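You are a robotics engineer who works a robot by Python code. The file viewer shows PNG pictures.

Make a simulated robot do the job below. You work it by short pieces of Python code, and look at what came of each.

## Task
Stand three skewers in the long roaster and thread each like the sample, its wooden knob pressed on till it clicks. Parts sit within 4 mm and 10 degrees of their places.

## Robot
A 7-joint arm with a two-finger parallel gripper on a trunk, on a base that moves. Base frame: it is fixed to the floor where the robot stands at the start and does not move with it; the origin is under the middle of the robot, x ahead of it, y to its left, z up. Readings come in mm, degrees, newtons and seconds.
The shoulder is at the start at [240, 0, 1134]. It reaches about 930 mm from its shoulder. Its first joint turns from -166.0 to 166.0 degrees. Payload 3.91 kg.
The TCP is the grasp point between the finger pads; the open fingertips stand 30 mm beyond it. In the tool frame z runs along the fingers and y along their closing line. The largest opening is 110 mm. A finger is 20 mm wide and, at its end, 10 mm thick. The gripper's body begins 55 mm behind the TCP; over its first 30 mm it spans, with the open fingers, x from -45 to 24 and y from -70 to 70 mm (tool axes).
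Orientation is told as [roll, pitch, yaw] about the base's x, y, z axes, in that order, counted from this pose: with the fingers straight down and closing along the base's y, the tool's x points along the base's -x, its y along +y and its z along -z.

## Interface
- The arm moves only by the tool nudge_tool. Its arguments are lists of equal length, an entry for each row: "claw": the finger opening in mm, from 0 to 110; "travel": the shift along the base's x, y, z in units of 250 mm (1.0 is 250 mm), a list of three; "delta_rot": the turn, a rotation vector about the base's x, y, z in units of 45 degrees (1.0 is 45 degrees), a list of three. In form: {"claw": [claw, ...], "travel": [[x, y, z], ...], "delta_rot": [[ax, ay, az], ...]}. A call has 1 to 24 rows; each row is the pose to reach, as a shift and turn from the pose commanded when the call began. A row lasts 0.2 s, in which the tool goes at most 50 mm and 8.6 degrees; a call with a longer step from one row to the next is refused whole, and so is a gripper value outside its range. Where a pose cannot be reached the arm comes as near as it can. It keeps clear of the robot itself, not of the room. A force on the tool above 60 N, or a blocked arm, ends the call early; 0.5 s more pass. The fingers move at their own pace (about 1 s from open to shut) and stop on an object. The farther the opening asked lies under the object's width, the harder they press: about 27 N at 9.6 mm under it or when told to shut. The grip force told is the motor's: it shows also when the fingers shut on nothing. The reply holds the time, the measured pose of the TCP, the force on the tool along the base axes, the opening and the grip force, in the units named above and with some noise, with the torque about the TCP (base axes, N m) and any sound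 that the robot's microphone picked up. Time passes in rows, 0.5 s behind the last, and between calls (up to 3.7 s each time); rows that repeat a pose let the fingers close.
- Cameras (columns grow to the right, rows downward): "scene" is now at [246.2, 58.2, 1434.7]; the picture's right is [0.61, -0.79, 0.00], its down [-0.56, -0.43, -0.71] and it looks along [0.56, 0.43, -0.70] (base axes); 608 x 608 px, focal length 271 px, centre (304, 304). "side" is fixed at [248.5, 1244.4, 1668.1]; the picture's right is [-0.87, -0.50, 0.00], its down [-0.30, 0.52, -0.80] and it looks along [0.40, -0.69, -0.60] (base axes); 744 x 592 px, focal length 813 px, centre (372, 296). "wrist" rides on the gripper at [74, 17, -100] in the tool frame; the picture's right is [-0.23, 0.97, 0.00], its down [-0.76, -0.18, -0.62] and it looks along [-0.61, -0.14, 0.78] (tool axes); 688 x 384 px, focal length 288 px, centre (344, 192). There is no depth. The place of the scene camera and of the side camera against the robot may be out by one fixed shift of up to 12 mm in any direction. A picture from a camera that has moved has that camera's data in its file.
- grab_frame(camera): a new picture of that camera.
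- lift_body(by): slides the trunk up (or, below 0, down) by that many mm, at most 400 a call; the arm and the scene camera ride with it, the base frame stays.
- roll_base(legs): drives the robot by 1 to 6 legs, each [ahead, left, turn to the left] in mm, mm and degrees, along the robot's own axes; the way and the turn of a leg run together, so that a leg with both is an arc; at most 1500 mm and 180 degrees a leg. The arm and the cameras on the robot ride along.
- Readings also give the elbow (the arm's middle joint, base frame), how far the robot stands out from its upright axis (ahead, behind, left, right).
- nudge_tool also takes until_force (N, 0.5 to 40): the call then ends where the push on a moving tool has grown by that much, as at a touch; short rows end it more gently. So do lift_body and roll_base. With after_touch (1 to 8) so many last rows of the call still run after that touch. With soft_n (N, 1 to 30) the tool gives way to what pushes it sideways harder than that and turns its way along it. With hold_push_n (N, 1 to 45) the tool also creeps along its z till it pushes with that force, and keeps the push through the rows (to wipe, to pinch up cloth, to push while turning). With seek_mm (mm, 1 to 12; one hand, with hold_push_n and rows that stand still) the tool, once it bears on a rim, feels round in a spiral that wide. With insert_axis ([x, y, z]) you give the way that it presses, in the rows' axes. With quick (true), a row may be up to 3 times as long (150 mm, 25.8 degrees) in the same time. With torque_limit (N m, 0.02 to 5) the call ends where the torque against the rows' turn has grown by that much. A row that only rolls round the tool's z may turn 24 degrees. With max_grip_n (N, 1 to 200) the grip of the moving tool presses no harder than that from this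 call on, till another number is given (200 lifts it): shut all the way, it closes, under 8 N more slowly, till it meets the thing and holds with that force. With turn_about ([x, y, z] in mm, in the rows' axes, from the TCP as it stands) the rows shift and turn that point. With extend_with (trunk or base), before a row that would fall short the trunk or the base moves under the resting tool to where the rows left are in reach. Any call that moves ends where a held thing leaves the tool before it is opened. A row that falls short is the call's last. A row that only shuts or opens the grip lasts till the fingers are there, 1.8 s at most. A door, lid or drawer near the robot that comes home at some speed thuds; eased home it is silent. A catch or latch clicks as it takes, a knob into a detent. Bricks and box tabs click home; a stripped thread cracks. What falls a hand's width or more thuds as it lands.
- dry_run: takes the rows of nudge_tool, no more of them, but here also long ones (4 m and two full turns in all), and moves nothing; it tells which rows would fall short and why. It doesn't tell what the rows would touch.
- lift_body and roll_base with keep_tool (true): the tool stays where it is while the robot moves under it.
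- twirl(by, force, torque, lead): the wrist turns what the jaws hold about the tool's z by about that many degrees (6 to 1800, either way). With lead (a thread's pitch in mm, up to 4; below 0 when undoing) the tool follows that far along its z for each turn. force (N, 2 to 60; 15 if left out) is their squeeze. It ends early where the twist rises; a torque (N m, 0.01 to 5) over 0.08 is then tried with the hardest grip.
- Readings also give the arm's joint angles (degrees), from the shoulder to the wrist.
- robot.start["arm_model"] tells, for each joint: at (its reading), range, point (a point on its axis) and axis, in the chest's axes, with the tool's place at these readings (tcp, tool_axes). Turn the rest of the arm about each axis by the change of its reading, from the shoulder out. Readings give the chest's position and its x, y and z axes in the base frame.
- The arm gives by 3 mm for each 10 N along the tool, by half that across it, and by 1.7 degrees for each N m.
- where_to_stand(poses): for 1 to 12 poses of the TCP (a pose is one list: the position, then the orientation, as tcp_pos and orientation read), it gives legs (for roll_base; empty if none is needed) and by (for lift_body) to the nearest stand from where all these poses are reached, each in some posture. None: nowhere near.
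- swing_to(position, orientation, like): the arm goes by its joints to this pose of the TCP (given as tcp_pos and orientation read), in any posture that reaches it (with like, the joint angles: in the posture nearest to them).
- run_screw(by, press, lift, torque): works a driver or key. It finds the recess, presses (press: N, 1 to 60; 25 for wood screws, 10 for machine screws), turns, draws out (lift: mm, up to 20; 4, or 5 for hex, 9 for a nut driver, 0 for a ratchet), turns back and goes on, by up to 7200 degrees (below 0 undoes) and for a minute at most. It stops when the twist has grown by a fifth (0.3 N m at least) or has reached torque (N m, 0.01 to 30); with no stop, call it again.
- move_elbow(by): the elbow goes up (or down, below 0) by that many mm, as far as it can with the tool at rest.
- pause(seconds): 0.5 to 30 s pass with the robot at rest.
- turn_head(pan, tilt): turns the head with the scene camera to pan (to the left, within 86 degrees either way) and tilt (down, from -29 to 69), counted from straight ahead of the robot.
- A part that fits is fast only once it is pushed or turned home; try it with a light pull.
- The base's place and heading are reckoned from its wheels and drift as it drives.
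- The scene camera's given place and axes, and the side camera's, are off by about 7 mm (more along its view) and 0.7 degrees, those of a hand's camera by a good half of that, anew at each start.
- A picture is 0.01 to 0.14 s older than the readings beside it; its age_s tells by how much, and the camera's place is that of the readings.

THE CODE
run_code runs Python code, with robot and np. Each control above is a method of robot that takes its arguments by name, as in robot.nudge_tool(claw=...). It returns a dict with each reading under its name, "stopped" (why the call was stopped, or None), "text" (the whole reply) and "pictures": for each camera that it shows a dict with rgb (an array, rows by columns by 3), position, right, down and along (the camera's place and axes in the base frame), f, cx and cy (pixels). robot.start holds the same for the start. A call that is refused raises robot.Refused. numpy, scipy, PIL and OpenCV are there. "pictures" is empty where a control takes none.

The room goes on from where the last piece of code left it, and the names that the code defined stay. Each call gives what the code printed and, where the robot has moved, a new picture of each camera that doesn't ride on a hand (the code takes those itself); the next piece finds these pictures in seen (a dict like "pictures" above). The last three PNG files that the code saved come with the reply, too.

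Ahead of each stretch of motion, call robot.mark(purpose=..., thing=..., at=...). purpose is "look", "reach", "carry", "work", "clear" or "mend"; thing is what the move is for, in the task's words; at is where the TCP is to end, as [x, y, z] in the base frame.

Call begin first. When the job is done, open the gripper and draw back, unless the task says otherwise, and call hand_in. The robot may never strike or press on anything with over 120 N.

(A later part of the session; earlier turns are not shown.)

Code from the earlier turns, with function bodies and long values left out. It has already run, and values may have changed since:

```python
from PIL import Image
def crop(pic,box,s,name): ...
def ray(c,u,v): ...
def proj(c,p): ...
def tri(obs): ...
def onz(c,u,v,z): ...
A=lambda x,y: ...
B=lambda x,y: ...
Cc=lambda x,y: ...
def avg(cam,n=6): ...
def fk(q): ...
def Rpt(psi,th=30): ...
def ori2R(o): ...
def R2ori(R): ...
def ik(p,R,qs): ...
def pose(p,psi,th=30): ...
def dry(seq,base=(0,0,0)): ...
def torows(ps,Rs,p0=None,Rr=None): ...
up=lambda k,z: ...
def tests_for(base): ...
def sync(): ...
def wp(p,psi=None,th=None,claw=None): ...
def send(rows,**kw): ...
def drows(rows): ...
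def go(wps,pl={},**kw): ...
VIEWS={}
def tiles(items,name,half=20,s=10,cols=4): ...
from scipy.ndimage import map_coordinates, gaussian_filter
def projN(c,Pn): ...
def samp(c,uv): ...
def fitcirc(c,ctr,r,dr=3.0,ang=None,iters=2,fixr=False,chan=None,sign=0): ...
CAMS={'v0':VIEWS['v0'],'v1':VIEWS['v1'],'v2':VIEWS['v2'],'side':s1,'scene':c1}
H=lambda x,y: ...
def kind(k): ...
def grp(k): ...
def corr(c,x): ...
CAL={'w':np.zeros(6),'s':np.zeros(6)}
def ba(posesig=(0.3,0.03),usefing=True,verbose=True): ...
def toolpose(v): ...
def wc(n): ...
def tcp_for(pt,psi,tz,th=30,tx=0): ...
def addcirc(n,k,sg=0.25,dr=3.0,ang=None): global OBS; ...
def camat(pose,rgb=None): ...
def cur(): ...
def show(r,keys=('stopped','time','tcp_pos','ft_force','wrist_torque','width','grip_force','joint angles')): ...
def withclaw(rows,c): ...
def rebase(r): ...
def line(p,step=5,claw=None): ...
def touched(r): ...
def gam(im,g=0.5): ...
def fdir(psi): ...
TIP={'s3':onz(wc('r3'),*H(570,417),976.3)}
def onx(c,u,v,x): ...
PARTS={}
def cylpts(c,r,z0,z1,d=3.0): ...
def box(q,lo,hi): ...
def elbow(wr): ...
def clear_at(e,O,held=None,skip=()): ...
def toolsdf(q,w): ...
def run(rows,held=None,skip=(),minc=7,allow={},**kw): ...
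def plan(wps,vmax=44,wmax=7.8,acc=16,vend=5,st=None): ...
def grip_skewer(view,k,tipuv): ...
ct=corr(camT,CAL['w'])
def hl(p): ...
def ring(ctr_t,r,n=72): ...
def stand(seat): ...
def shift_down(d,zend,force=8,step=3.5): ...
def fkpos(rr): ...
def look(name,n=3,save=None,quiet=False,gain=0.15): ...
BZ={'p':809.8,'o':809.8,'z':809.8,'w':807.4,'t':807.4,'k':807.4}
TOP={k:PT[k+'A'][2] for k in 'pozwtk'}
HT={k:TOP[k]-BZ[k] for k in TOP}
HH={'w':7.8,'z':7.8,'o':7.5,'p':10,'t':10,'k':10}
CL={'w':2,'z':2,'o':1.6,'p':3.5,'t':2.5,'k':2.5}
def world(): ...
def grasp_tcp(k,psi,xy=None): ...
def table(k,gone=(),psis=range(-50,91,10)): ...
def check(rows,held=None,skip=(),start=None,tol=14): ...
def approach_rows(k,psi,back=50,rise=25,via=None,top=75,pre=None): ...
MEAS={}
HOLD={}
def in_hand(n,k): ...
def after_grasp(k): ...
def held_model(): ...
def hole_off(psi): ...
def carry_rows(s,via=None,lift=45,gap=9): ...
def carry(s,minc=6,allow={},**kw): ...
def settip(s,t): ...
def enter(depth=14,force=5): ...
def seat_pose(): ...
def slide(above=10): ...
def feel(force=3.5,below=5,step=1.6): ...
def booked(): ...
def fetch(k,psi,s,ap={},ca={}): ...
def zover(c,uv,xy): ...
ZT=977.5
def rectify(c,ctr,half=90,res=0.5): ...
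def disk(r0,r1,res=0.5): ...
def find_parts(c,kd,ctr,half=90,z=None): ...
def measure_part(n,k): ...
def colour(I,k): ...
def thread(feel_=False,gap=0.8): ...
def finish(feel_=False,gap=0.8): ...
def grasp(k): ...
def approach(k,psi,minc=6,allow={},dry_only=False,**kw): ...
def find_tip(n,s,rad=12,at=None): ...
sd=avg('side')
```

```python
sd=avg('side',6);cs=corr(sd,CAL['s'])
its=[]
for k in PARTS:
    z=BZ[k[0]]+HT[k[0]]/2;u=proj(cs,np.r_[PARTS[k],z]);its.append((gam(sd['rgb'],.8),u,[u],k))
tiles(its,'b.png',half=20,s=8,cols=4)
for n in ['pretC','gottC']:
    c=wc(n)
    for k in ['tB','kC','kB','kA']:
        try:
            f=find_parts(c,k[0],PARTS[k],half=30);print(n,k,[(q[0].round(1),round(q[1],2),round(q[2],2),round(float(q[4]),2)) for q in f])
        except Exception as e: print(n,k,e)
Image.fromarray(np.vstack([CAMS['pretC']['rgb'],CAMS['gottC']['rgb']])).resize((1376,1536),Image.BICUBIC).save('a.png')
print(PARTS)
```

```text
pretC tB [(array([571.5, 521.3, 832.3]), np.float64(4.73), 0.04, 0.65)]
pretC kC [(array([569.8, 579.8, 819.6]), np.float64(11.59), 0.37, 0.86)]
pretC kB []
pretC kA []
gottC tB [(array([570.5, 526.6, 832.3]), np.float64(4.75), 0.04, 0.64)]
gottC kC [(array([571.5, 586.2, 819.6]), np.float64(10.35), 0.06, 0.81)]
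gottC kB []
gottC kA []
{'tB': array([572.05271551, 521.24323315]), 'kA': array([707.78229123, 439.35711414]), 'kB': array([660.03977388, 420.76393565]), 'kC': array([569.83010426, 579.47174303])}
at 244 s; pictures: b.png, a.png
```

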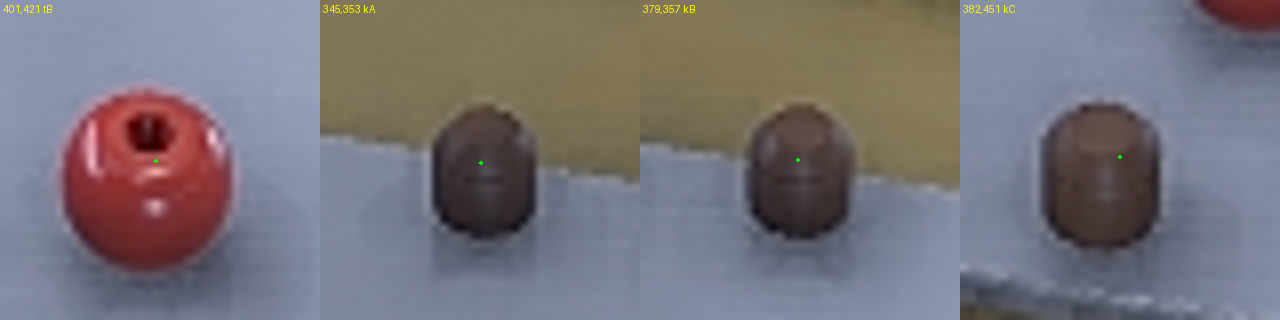

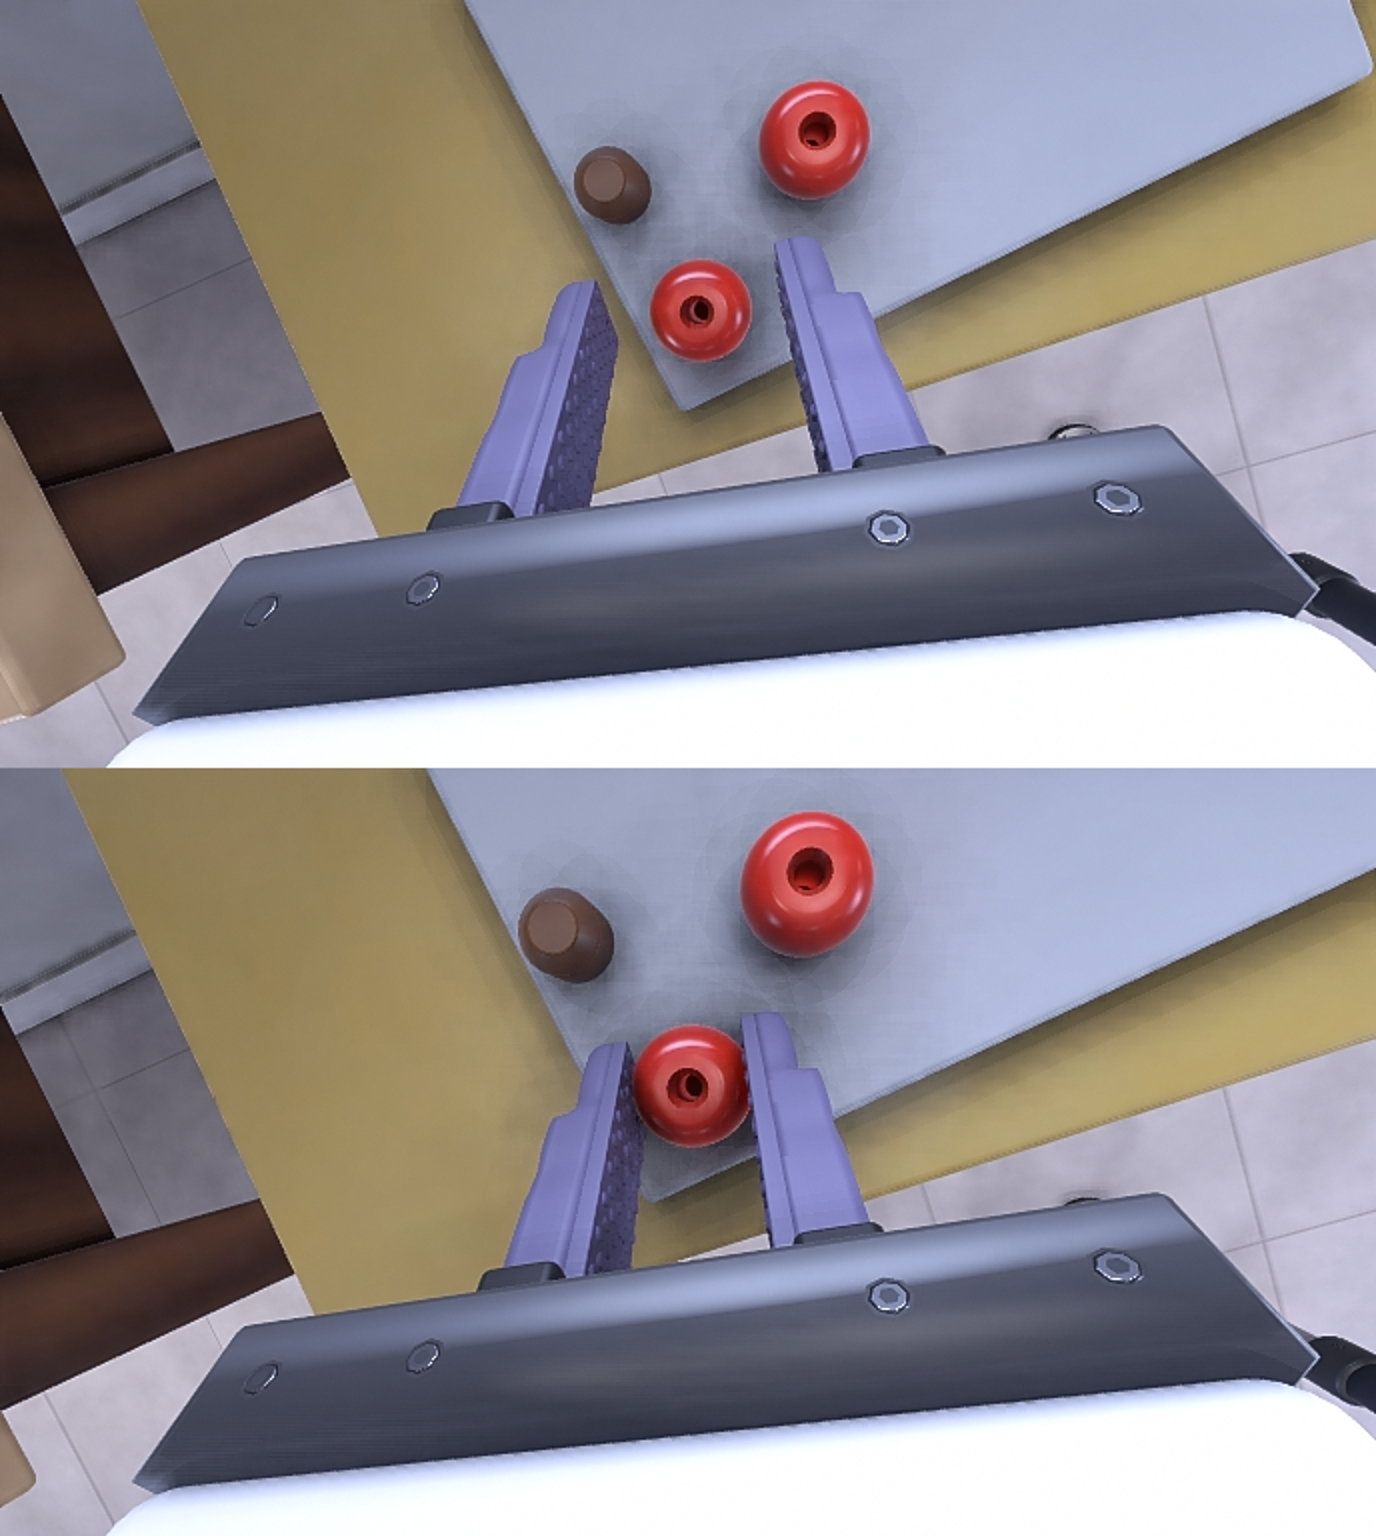

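```python
for k,u in dict(tB=(419.4,443.5),kA=(365.6,374.4),kB=(399.1,378.5),kC=(399.6,472.9)).items():
    p=onz(cs,*u,BZ[k[0]]+HT[k[0]]/2);print(k,p.round(1),(p[:2]-PARTS[k]).round(1));PARTS[k]=p[:2]
PARTS['tB']=np.array([570.5,526.6]);PARTS['kC']=np.array([571.5,586.2])
CL['t']=4.5;CL['k']=4.5
c=wc('dntC')
settip('s2',onz(c,*H(658,338),ZT));print(TIP['s2'])
for s,u in dict(s1=(1347,257),s3=(173,418)).items(): print(s,onz(c,*H(*u),ZT).round(1),TIP[s].round(1))
booked();table('tB')
print(approach('tB',12,dry_only=True,rise=10,top=70))
```

```text
tB [571.4 526.  819.9] [-0.6  4.7]
kA [706.1 441.  818.5] [-1.7  1.6]
kB [658.1 423.5 818.5] [-2.   2.7]
kC [570.8 584.4 818.5] [1. 5.]
[964.51475475 513.70419258 977.5       ]
s1 [981.2 423.3 977.5] [980.9 424.2 977.5]
s3 [945.1 597.5 977.5] [945.3 597.1 977.5]
tB -50:18 -40:13 -30:11 -20:11 -10:14 0:17 10:16 20:15 30:15 40:18 50:23 60:28 70:33 80:37 90:40
rows 13 every row is in reach near: {'finger-ons2z': (3.3, 0.0), 'finger-ons2t': (5.0, 0.5), 'finger-tB': (9.6, 13.0)}
True
at 244 s; pictures: scene, side
```

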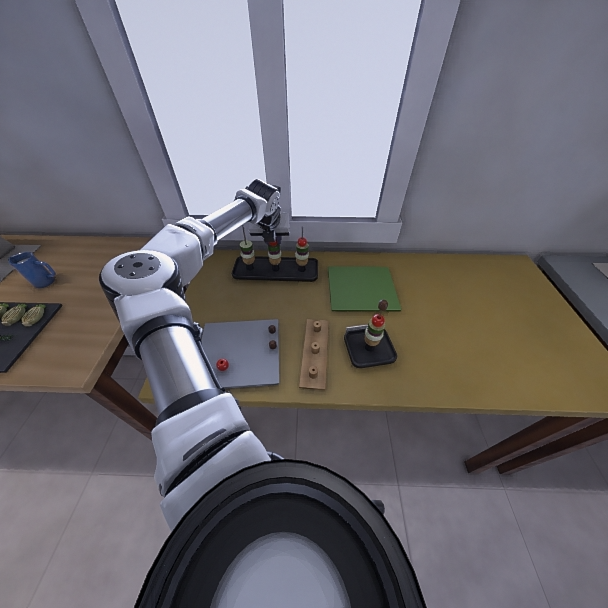

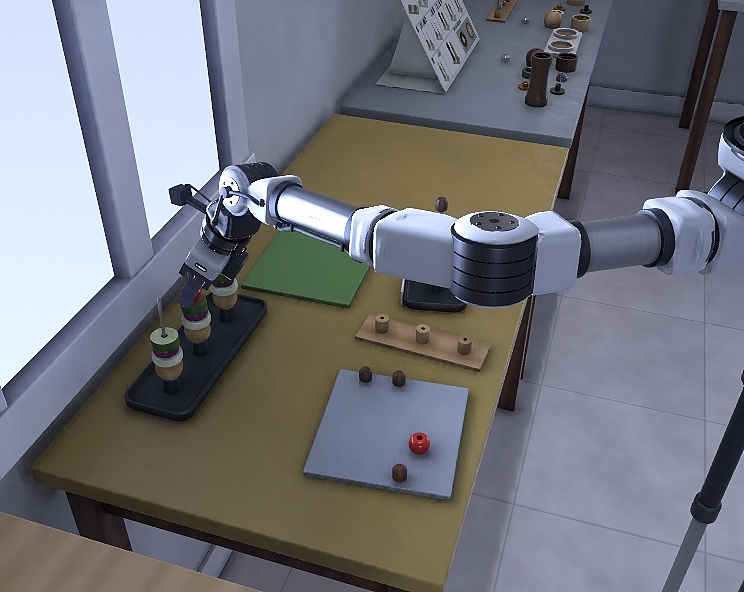

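```python
CL['t']=4.0;HH['t']=9
fetch('tB',14,'s3',ap=dict(rise=10,top=70))
```

```text
rows 13 every row is in reach near: {'finger-ons2z': (3.3, 0.0), 'finger-ons2t': (4.9, 1.0), 'finger-tB': (9.1, 13.0)}
stopped: None | time: 247.9 | tcp_pos: [563.7, 525.3, 869.9] | ft_force: [-0.4, 0.7, 0.4] | wrist_torque: [-0.04, -0.04, 0.0] | width: 42.9 | grip_force: 0.1 | joint angles: [-101.8, 96.6, 109.9, 136.8, 123.1, 48.7, -47.7]
pretB pose [563.3 525.  869.8] 14.0 meas-cmd [1.7 0.7 0.5] rot [-0.09 -0.21  0.34]
tB seen at [570.2 527.5 832.3] d [-0.3  0.9] r 4.72 rms 0.06 score 0.56
near {}
stopped: None | time: 250.5 | tcp_pos: [559.5, 526.4, 841.1] | ft_force: [0.7, 0.1, 0.7] | wrist_torque: [-0.03, 0.01, 0.02] | width: 27.1 | grip_force: 16.4 | joint angles: [-101.7, 93.9, 113.9, 135.4, 128.0, 47.8, -48.2]
gottB pose [559.7 526.5 841.7] 14.0 meas-cmd [-1.3  1.6 -0.6] rot [-0.06 -0.08  0.33]
gottB top [10.95  0.16 -9.39] 4.74 0.04 outline [ 10.65   0.34 -21.84] 15.07 0.07
rows 14 near: {'held-rods3': 12.9}
stopped: None | time: 253.8 | tcp_pos: [911.3, 584.8, 1021.9] | ft_force: [1.1, -0.4, 0.2] | wrist_torque: [-0.02, -0.02, 0.01] | width: 27.1 | grip_force: 17.4 | joint angles: [-49.3, 100.9, 95.8, 70.2, 92.2, 61.3, -29.1]
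attB pose [ 911.   584.8 1021.4] 18.999999999999996 meas-cmd [-0.7 -0.6  0.7] rot [ 0.31 -0.29  0.15]
attB top [10.97  0.17 -9.39] 4.74 0.04 outline [ 11.1    0.54 -21.84] 15.01 0.1
s3 tip [944.6 596.9 977.5] d [-0.7 -0.2] lean [-2.4 -4.6] score 99
at 254 s; pictures: scene, side, a.png, b.png, c.png
```

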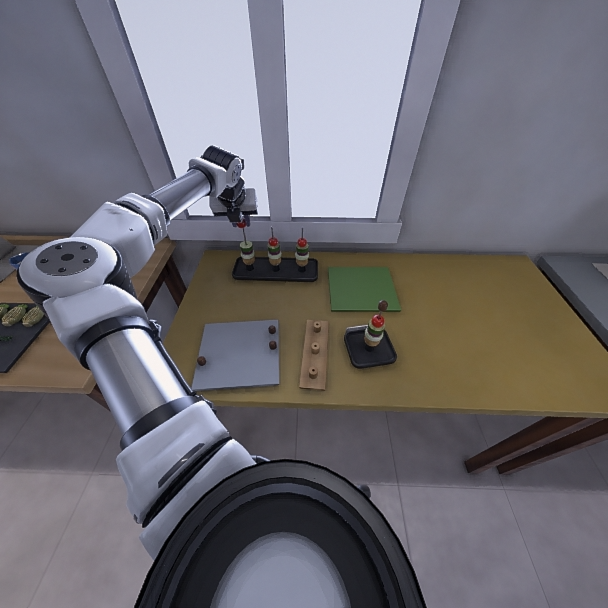

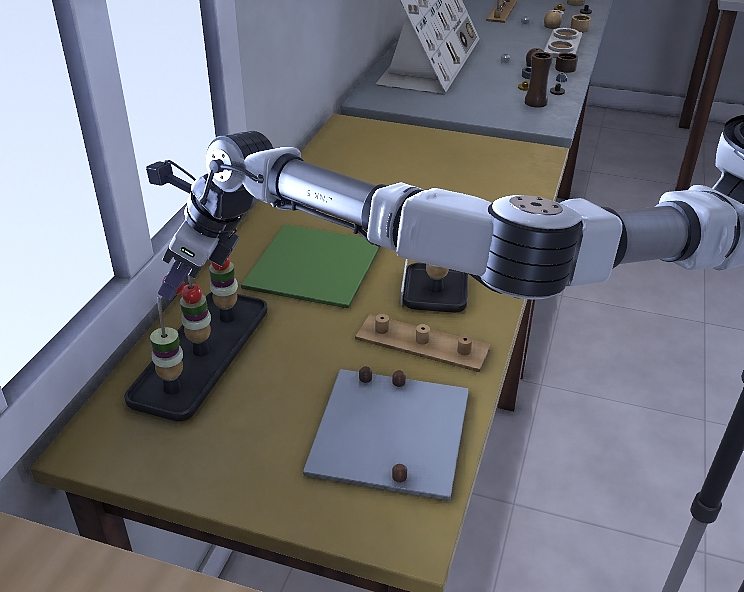

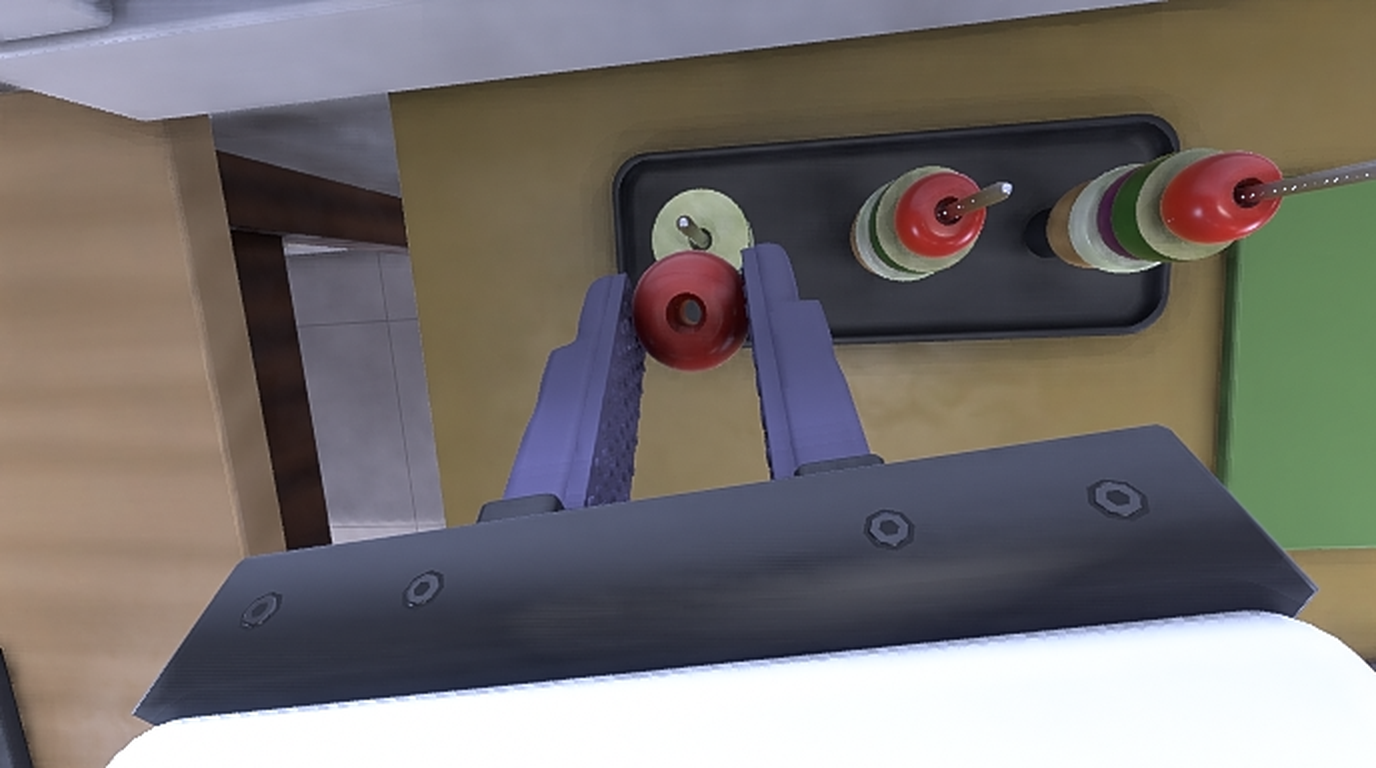

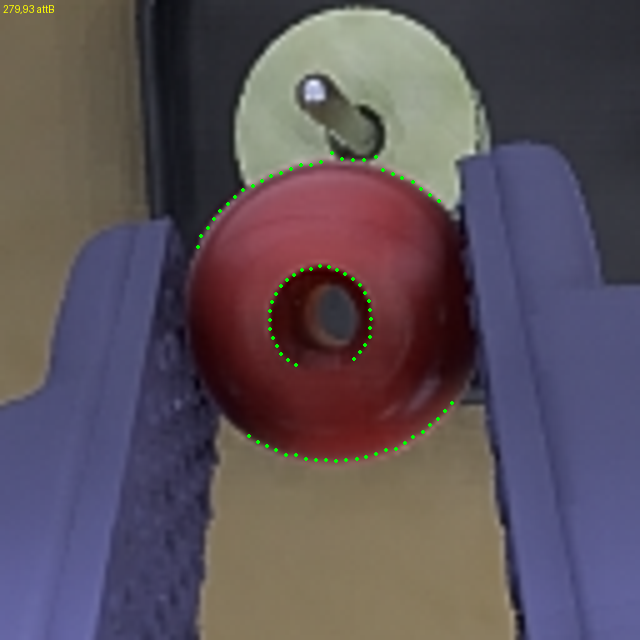

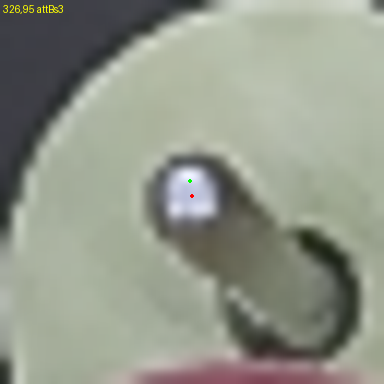

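```python
thread(gap=0.6)
```

```text
s3 tip [944.6 596.9 977.5] d [-0.7 -0.2] lean [-2.4 -4.6] score 99
stopped: None | time: 256.2 | tcp_pos: [933.6, 593.9, 995.9] | ft_force: [-0.7, 0.7, 0.0] | wrist_torque: [-0.02, 0.0, 0.0] | width: 27.1 | grip_force: 17.3 | joint angles: [-45.1, 98.0, 96.9, 62.8, 92.7, 59.7, -25.8]
intB top [10.97  0.17 -9.39] 4.73 0.04 outline [ 10.81   0.51 -21.84] 15.28 0.11
stopped: None | time: 257.5 | tcp_pos: [935.4, 597.1, 941.5] | ft_force: [0.5, 1.0, -0.3] | wrist_torque: [0.0, -0.04, 0.0] | width: 27.1 | grip_force: 16.6 | joint angles: [-44.6, 93.7, 99.5, 61.8, 95.4, 55.5, -26.4]
dntB pose [935.6 597.  941.3] 18.999999999999996 meas-cmd [-1.2 -0.9 -0.4] rot [ 0.33 -0.31  0.15]
at 257 s; pictures: scene, side, c.png, a.png, b.png
```

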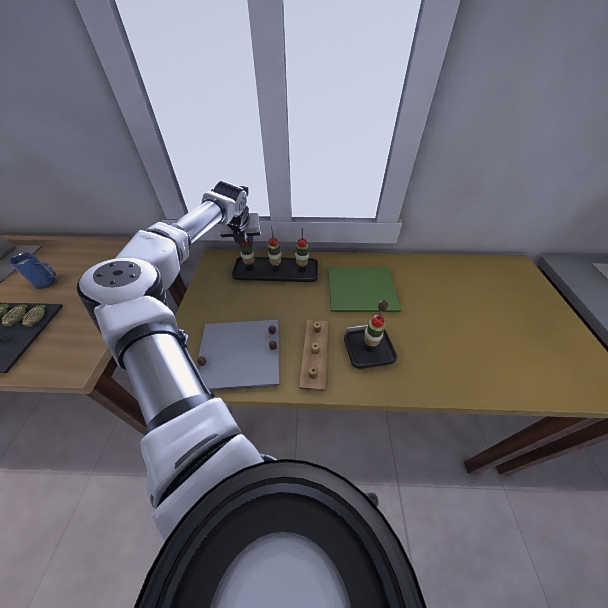

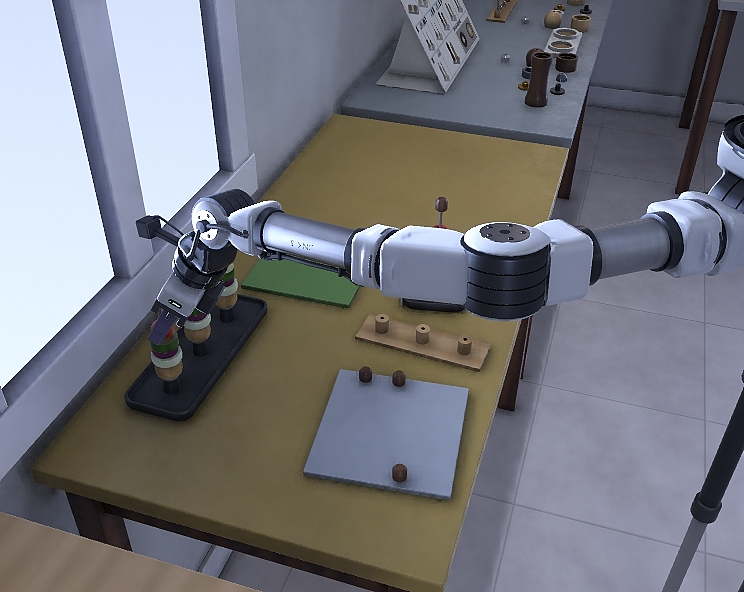

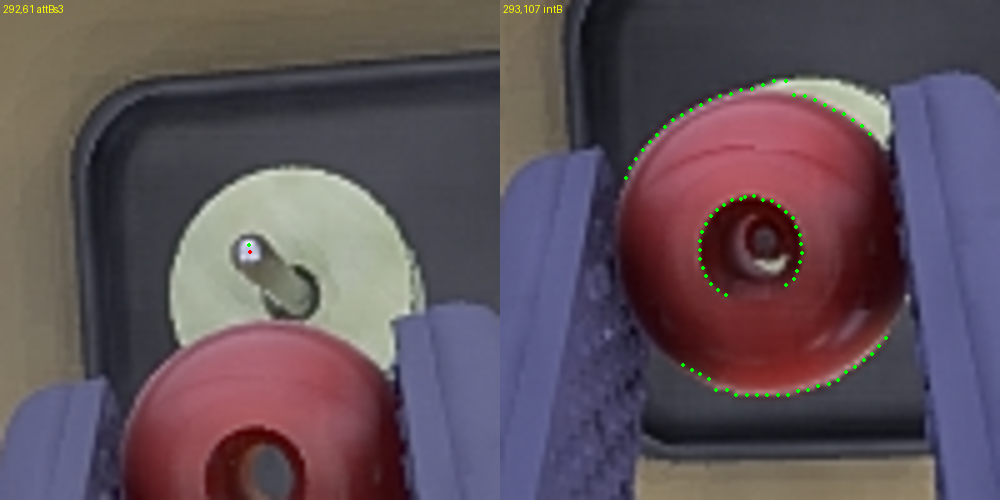

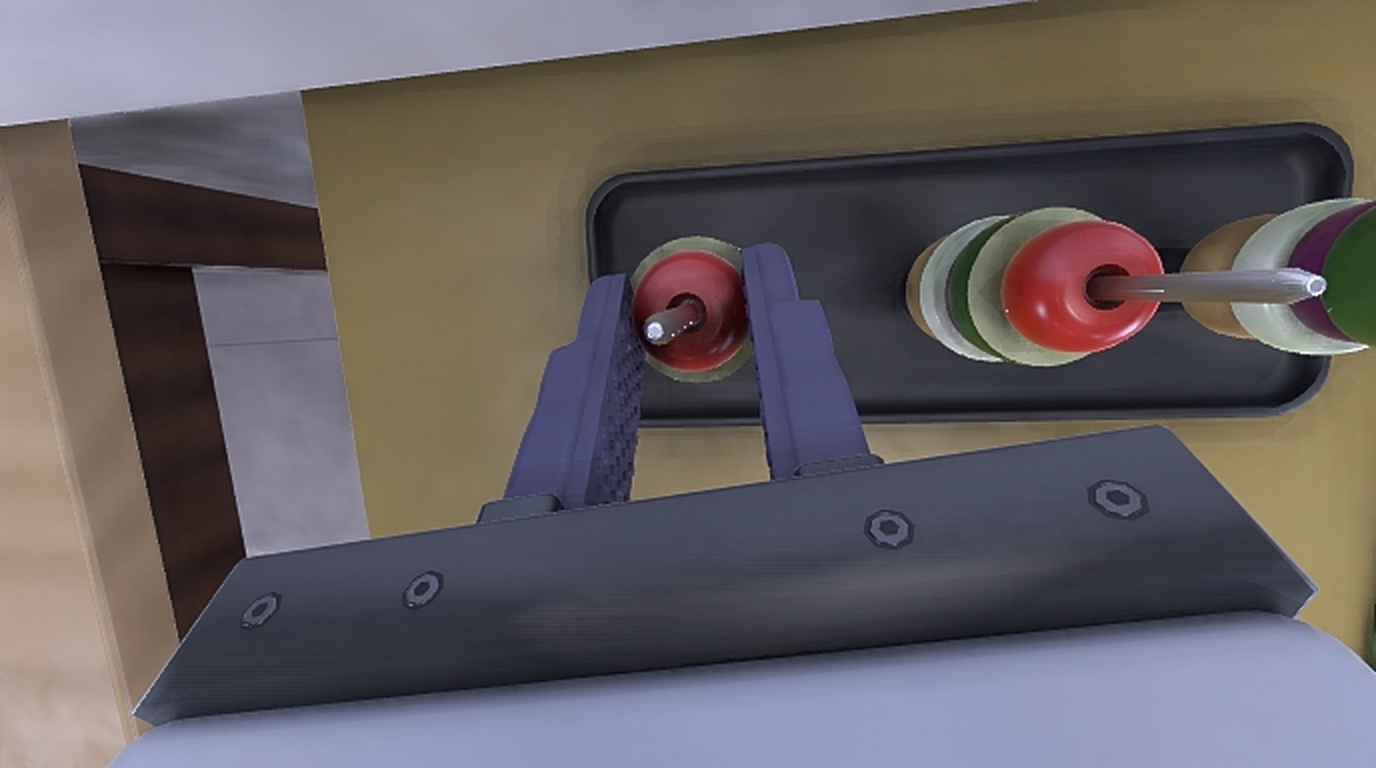

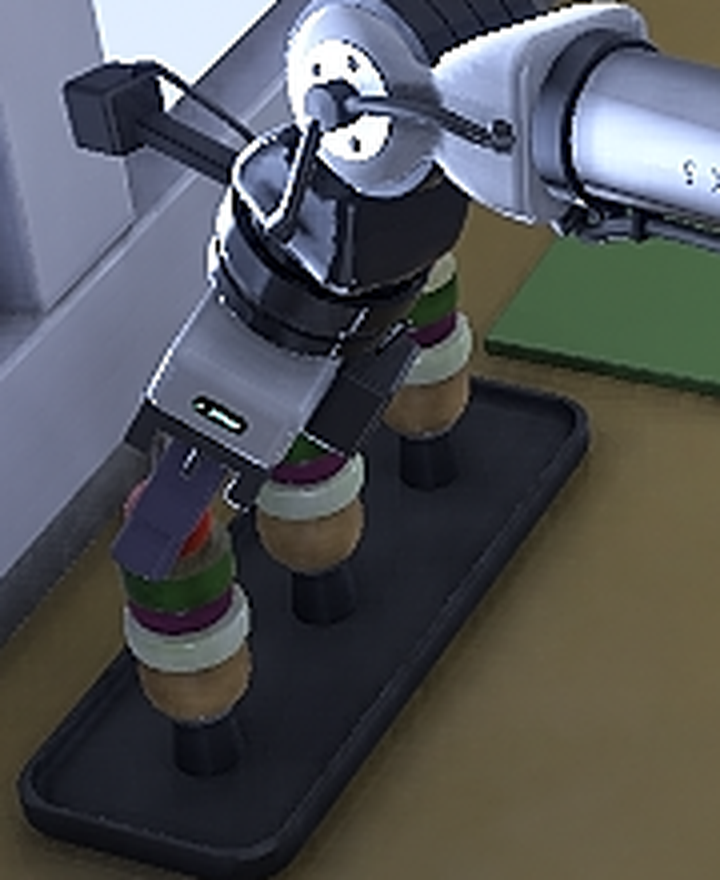

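```python
c=wc('dntB')
settip('s3',onz(c,*H(654,330),ZT));print(TIP['s3'],'s2',onz(c,*H(1316,286),ZT).round(1),TIP['s2'].round(1))
its=[];obs=[]
for n in ['gottC','pretB','gottB','pretA','gottA']:
    c=wc(n)
    for k in ['kC','kB','kA']:
        p=np.r_[PARTS[k],TOP['k']];u=proj(c,p)
        if not(15<u[0]<670 and 15<u[1]<260): continue
        f=find_parts(c,'k',PARTS[k],half=30)
        if not f: continue
        q,rr,rms,e=fitcirc(c,np.r_[f[0][0][:2],TOP['k']],5.5,dr=2,iters=4)
        print(n,k,f[0][0].round(1),round(f[0][1],2),'top',q.round(2),round(rr,2),round(rms,2))
        its.append((gam(c['rgb'],.7),proj(c,q),list(e[::2]),n+k))
tiles(its,'a.png',half=32,s=6,cols=4)
```

```text
[945.37970988 600.00015442 977.5       ] s2 [964.3 513.5 977.5] [964.5 513.7 977.5]
gottC kC [571.5 586.2 819.6] 10.36 top [570.45 585.79 829.58] 6.82 0.14
pretB kC [569.3 587.7 819.6] 10.32 top [569.78 586.1  829.58] 6.04 0.17
gottB kC [569.6 588.2 819.6] 10.37 top [569.94 585.98 829.58] 6.15 0.11
pretA kC [566.4 583.7 819.6] 9.93 top [565.58 583.39 829.58] 6.31 0.43
pretA kB [660.5 418.8 819.6] 10.31 top [659.85 420.24 829.58] 5.5 0.05
gottA kB [661.1 418.4 819.6] 10.37 top [660.25 420.4  829.58] 5.58 0.06
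at 257 s; pictures: a.png
```

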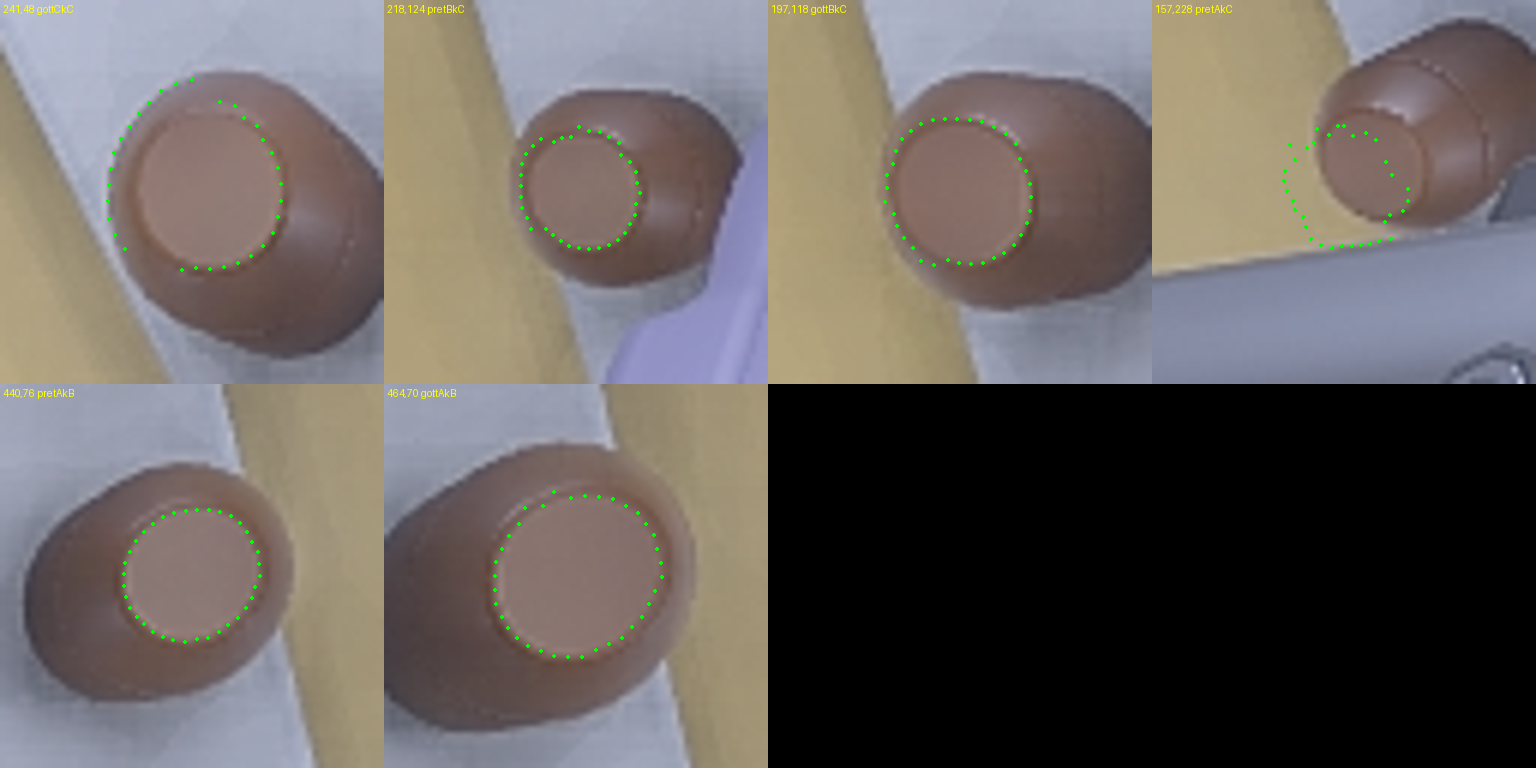

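```python
def knob_top(c,p):
    """flat top of a knob: brighter disc with a darker rim; coarse search, then an edge fit"""
    X,Y,I=rectify(c,p,half=16,res=0.2);L=gaussian_filter(I.mean(-1),1.0);best=(-9,)
    A=np.linspace(0,2*np.pi,36,endpoint=False);d=np.arange(-5,5.01,.2);DX,DY=np.meshgrid(d,d)
    at=lambda r,a:map_coordinates(L,[(DY+16+r*np.sin(a))/.2,(DX+16+r*np.cos(a))/.2],order=1)
    D=np.clip(np.array([at(4.9,a)-at(6.0,a) for a in A]),-8,8);S=D.mean(0)-0.5*np.array([at(4.2,a) for a in A]).std(0)
    j=np.unravel_index(S.argmax(),S.shape)
    return fitcirc(c,[p[0]+DX[j],p[1]+DY[j],p[2]],5.5,dr=0.8,sign=-1,iters=2)
its=[]
for n,k,p in [('gottC','kC',PARTS['kC']),('pretB','kC',PARTS['kC']),('gottB','kC',PARTS['kC']),('pretA','kB',PARTS['kB']),('gottA','kB',PARTS['kB'])]:
    c=wc(n);q,rr,rms,e=knob_top(c,np.r_[p,TOP['k']]);print(n,k,q.round(2),round(rr,2),round(rms,2));its.append((gam(c['rgb'],.7),proj(c,q),list(e[::2]),n+k))
tiles(its,'a.png',half=32,s=5,cols=5)
_mp,_ih=measure_part,in_hand
def measure_part(n,k):
    if k[0]!='k': return _mp(n,k)
    c=wc(n);q,rr,rms,e=knob_top(c,np.r_[PARTS[k],TOP['k']]);o,r2,rms2,e2=fitcirc(c,[q[0],q[1],TOP['k']-12],10,dr=1.5,iters=2)
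    print(k,'top at',q.round(1),'d',(q[:2]-PARTS[k]).round(1),'r',round(rr,2),round(rms,2),'outline',o.round(1),round(r2,2),round(rms2,2))
    tiles([(gam(c['rgb'],.7),proj(c,q),list(e[::2])+list(e2[::2]),n)],'b.png',half=50,s=6,cols=1)
    assert np.linalg.norm((o-q)[:2])<1.5 and abs(r2-10)<1,'poor fit'
    MEAS[k]=q[:2].copy();return q
def in_hand(n,k):
    if k[0]!='k': return _ih(n,k)
    c=dict(ct);R=Rpt(0);c.update(position=R@ct['position'],right=R@ct['right'],down=R@ct['down'],along=R@ct['along'],rgb=CAMS[n]['rgb'])
    zt=HOLD['top'];a,r1_,e1,p1=knob_top(c,np.array([HH['k'],0,zt]))
    b,r2_,e2,p2=fitcirc(c,[a[0],a[1],zt-10],10,dr=1.5,ang=np.r_[-55:56:4,135:226:4],iters=2)
    print(n,'top',a.round(2),round(r1_,2),round(e1,2),'outline',b.round(2),round(r2_,2),round(e2,2));HOLD.update(a=a,b=b)
    return (gam(CAMS[n]['rgb'],.7),proj(c,a),list(p1[::2])+list(p2),n)
HH['k']=8.5;CL['k']=3.7;PARTS['kC']=np.array([569.9,586.0])
booked();table('kA');table('kB');table('kC')
print(approach('kA',14,dry_only=True,rise=10,top=70))
```

```text
gottC kC [570.09 584.51 829.58] 5.57 0.04
pretB kC [569.47 585.53 829.58] 5.48 0.1
gottB kC [569.77 585.45 829.58] 5.6 0.07
pretA kB [659.85 420.24 829.58] 5.51 0.05
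gottA kB [660.23 420.39 829.58] 5.57 0.06
kA -50:8 -40:8 -30:10 -20:14 -10:18 0:21 10:24 20:28 30:24 40:21 50:18 60:14 70:10 80:7 90:8
kB -50:11 -40:10 -30:11 -20:15 -10:19 0:23 10:26 20:30 30:26 40:23 50:19 60:15 70:11 80:10 90:11
kC -50:99 -40:99 -30:99 -20:99 -10:99 0:99 10:99 20:99 30:99 40:99 50:99 60:89 70:82 80:80 90:82
rows 10 every row is in reach near: {'finger-ons3z': (4.1, 0.0), 'finger-ons3t': (3.8, 1.5), 'finger-kA': (9.0, 10.0)}
True
at 257 s; pictures: scene, side, a.png
```

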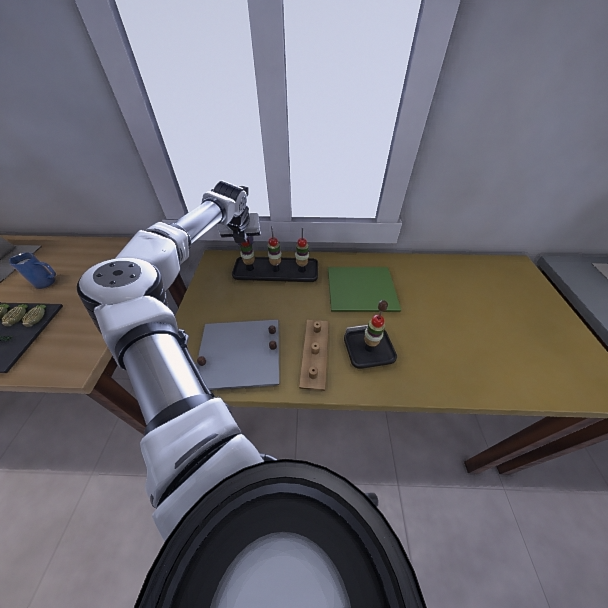

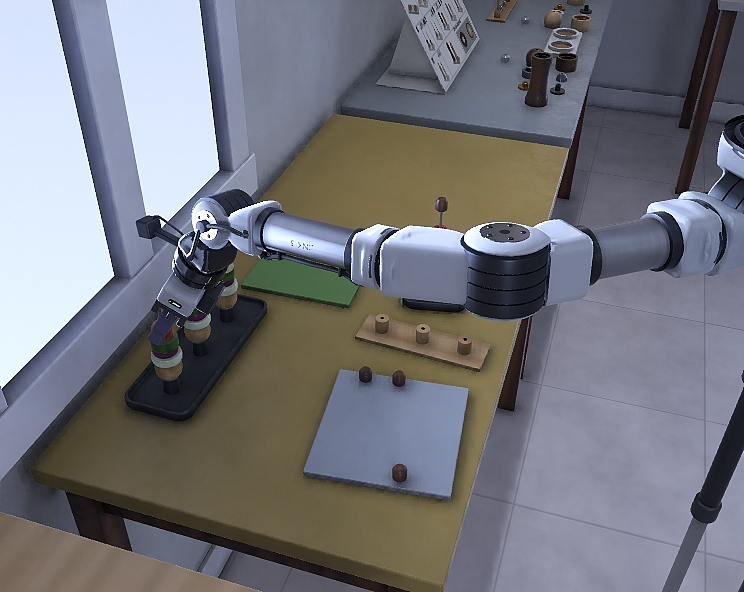

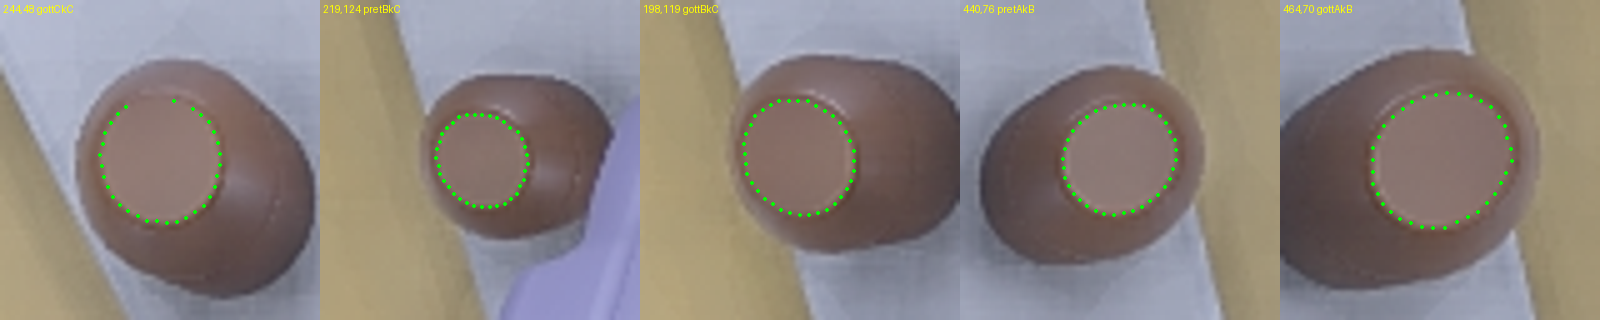

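```python
PARTS['kC']=np.array([569.7,585.5])
approach('kA',14,rise=10,top=70)
```

```text
rows 10 every row is in reach near: {'finger-ons3z': (4.1, 0.0), 'finger-ons3t': (3.8, 1.5), 'finger-kA': (9.0, 10.0)}
stopped: None | time: 260.6 | tcp_pos: [698.5, 439.7, 862.1] | ft_force: [0.0, -0.5, 0.3] | wrist_torque: [0.0, -0.02, 0.0] | width: 33.2 | grip_force: 0.2 | joint angles: [-71.7, 96.0, 109.6, 126.7, 126.8, 56.5, -69.1]
prekA pose [698.3 439.  863.5] 14.000000000000002 meas-cmd [ 0.5  0.1 -3.2] rot [ 0.19 -0.09  0.27]
kA top at [704.1 442.  829.6] d [-2.  1.] r 5.48 0.06 outline [704.  442.5 817.6] 10.41 0.14
at 261 s; pictures: scene, side, a.png, b.png
```

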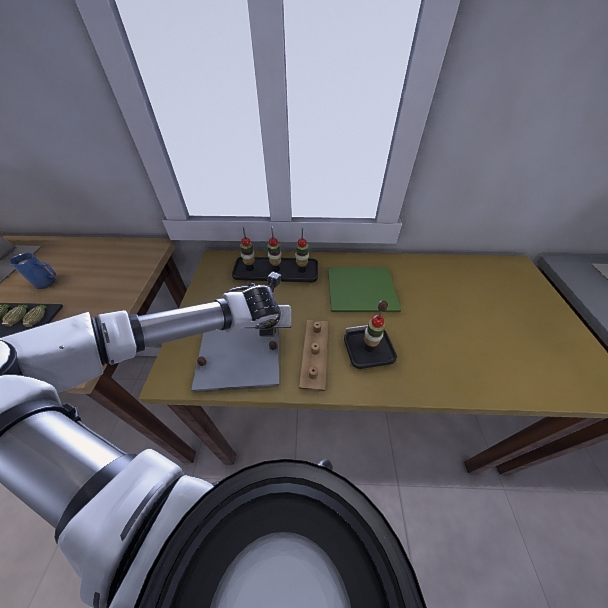

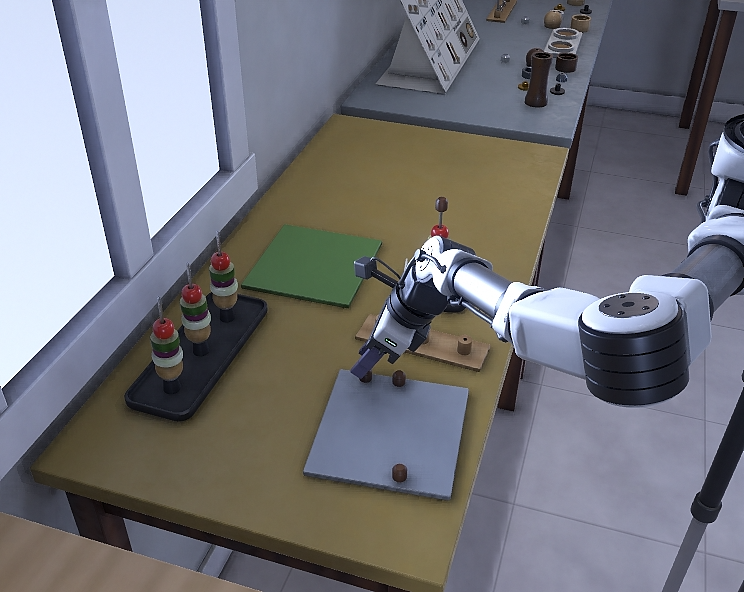

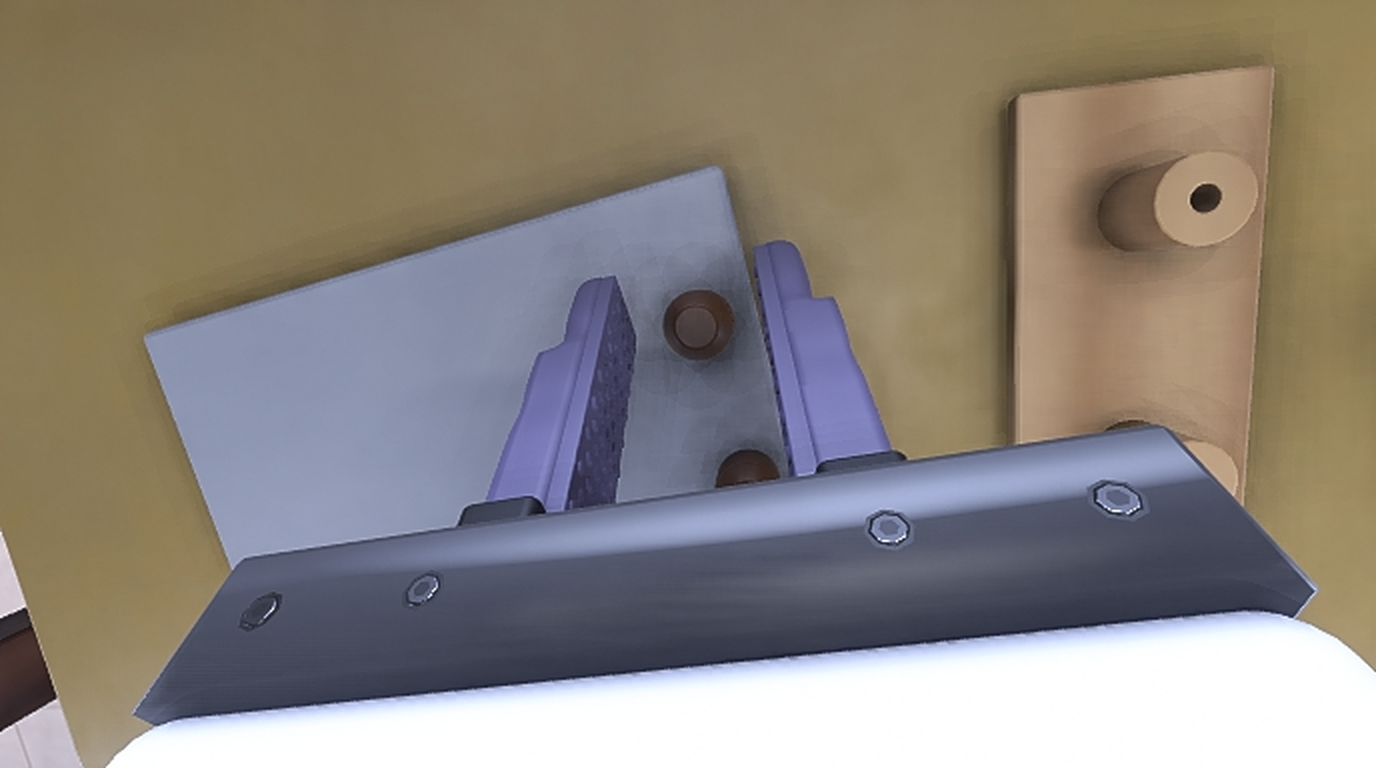

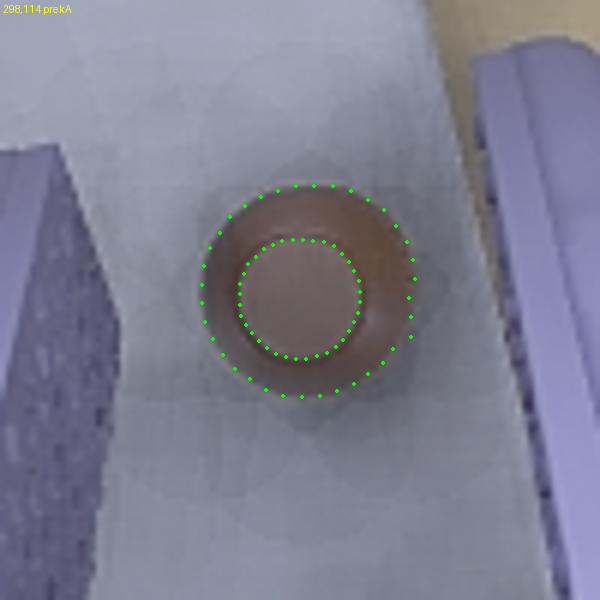

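```python
grasp('kA')
crop(VIEWS['gotkA'],(0,0,688,384),2,'a.png');print(HOLD)
```

```text
near {}
stopped: None | time: 263.0 | tcp_pos: [696.0, 441.5, 843.3] | ft_force: [0.1, 0.1, -0.6] | wrist_torque: [-0.02, 0.02, -0.02] | width: 19.1 | grip_force: 27.0 | joint angles: [-71.7, 93.8, 111.8, 126.0, 130.1, 56.1, -69.6]
gotkA pose [695.8 440.1 843.2] 14.000000000000002 meas-cmd [0.1 0.2 0. ] rot [ 0.18 -0.1   0.27]
gotkA top [  8.98   0.14 -13.67] 5.55 0.07 outline [  9.07   0.74 -23.67] 10.21 0.07
{'k': 'kA', 'top': np.float64(-13.668807405935809), 'bot': np.float64(-35.84887341734998), 'a': array([  8.98066338,   0.13913096, -13.66880741]), 'b': array([  9.07202237,   0.74020919, -23.66880741])}
at 263 s; pictures: scene, side, b.png, a.png
```

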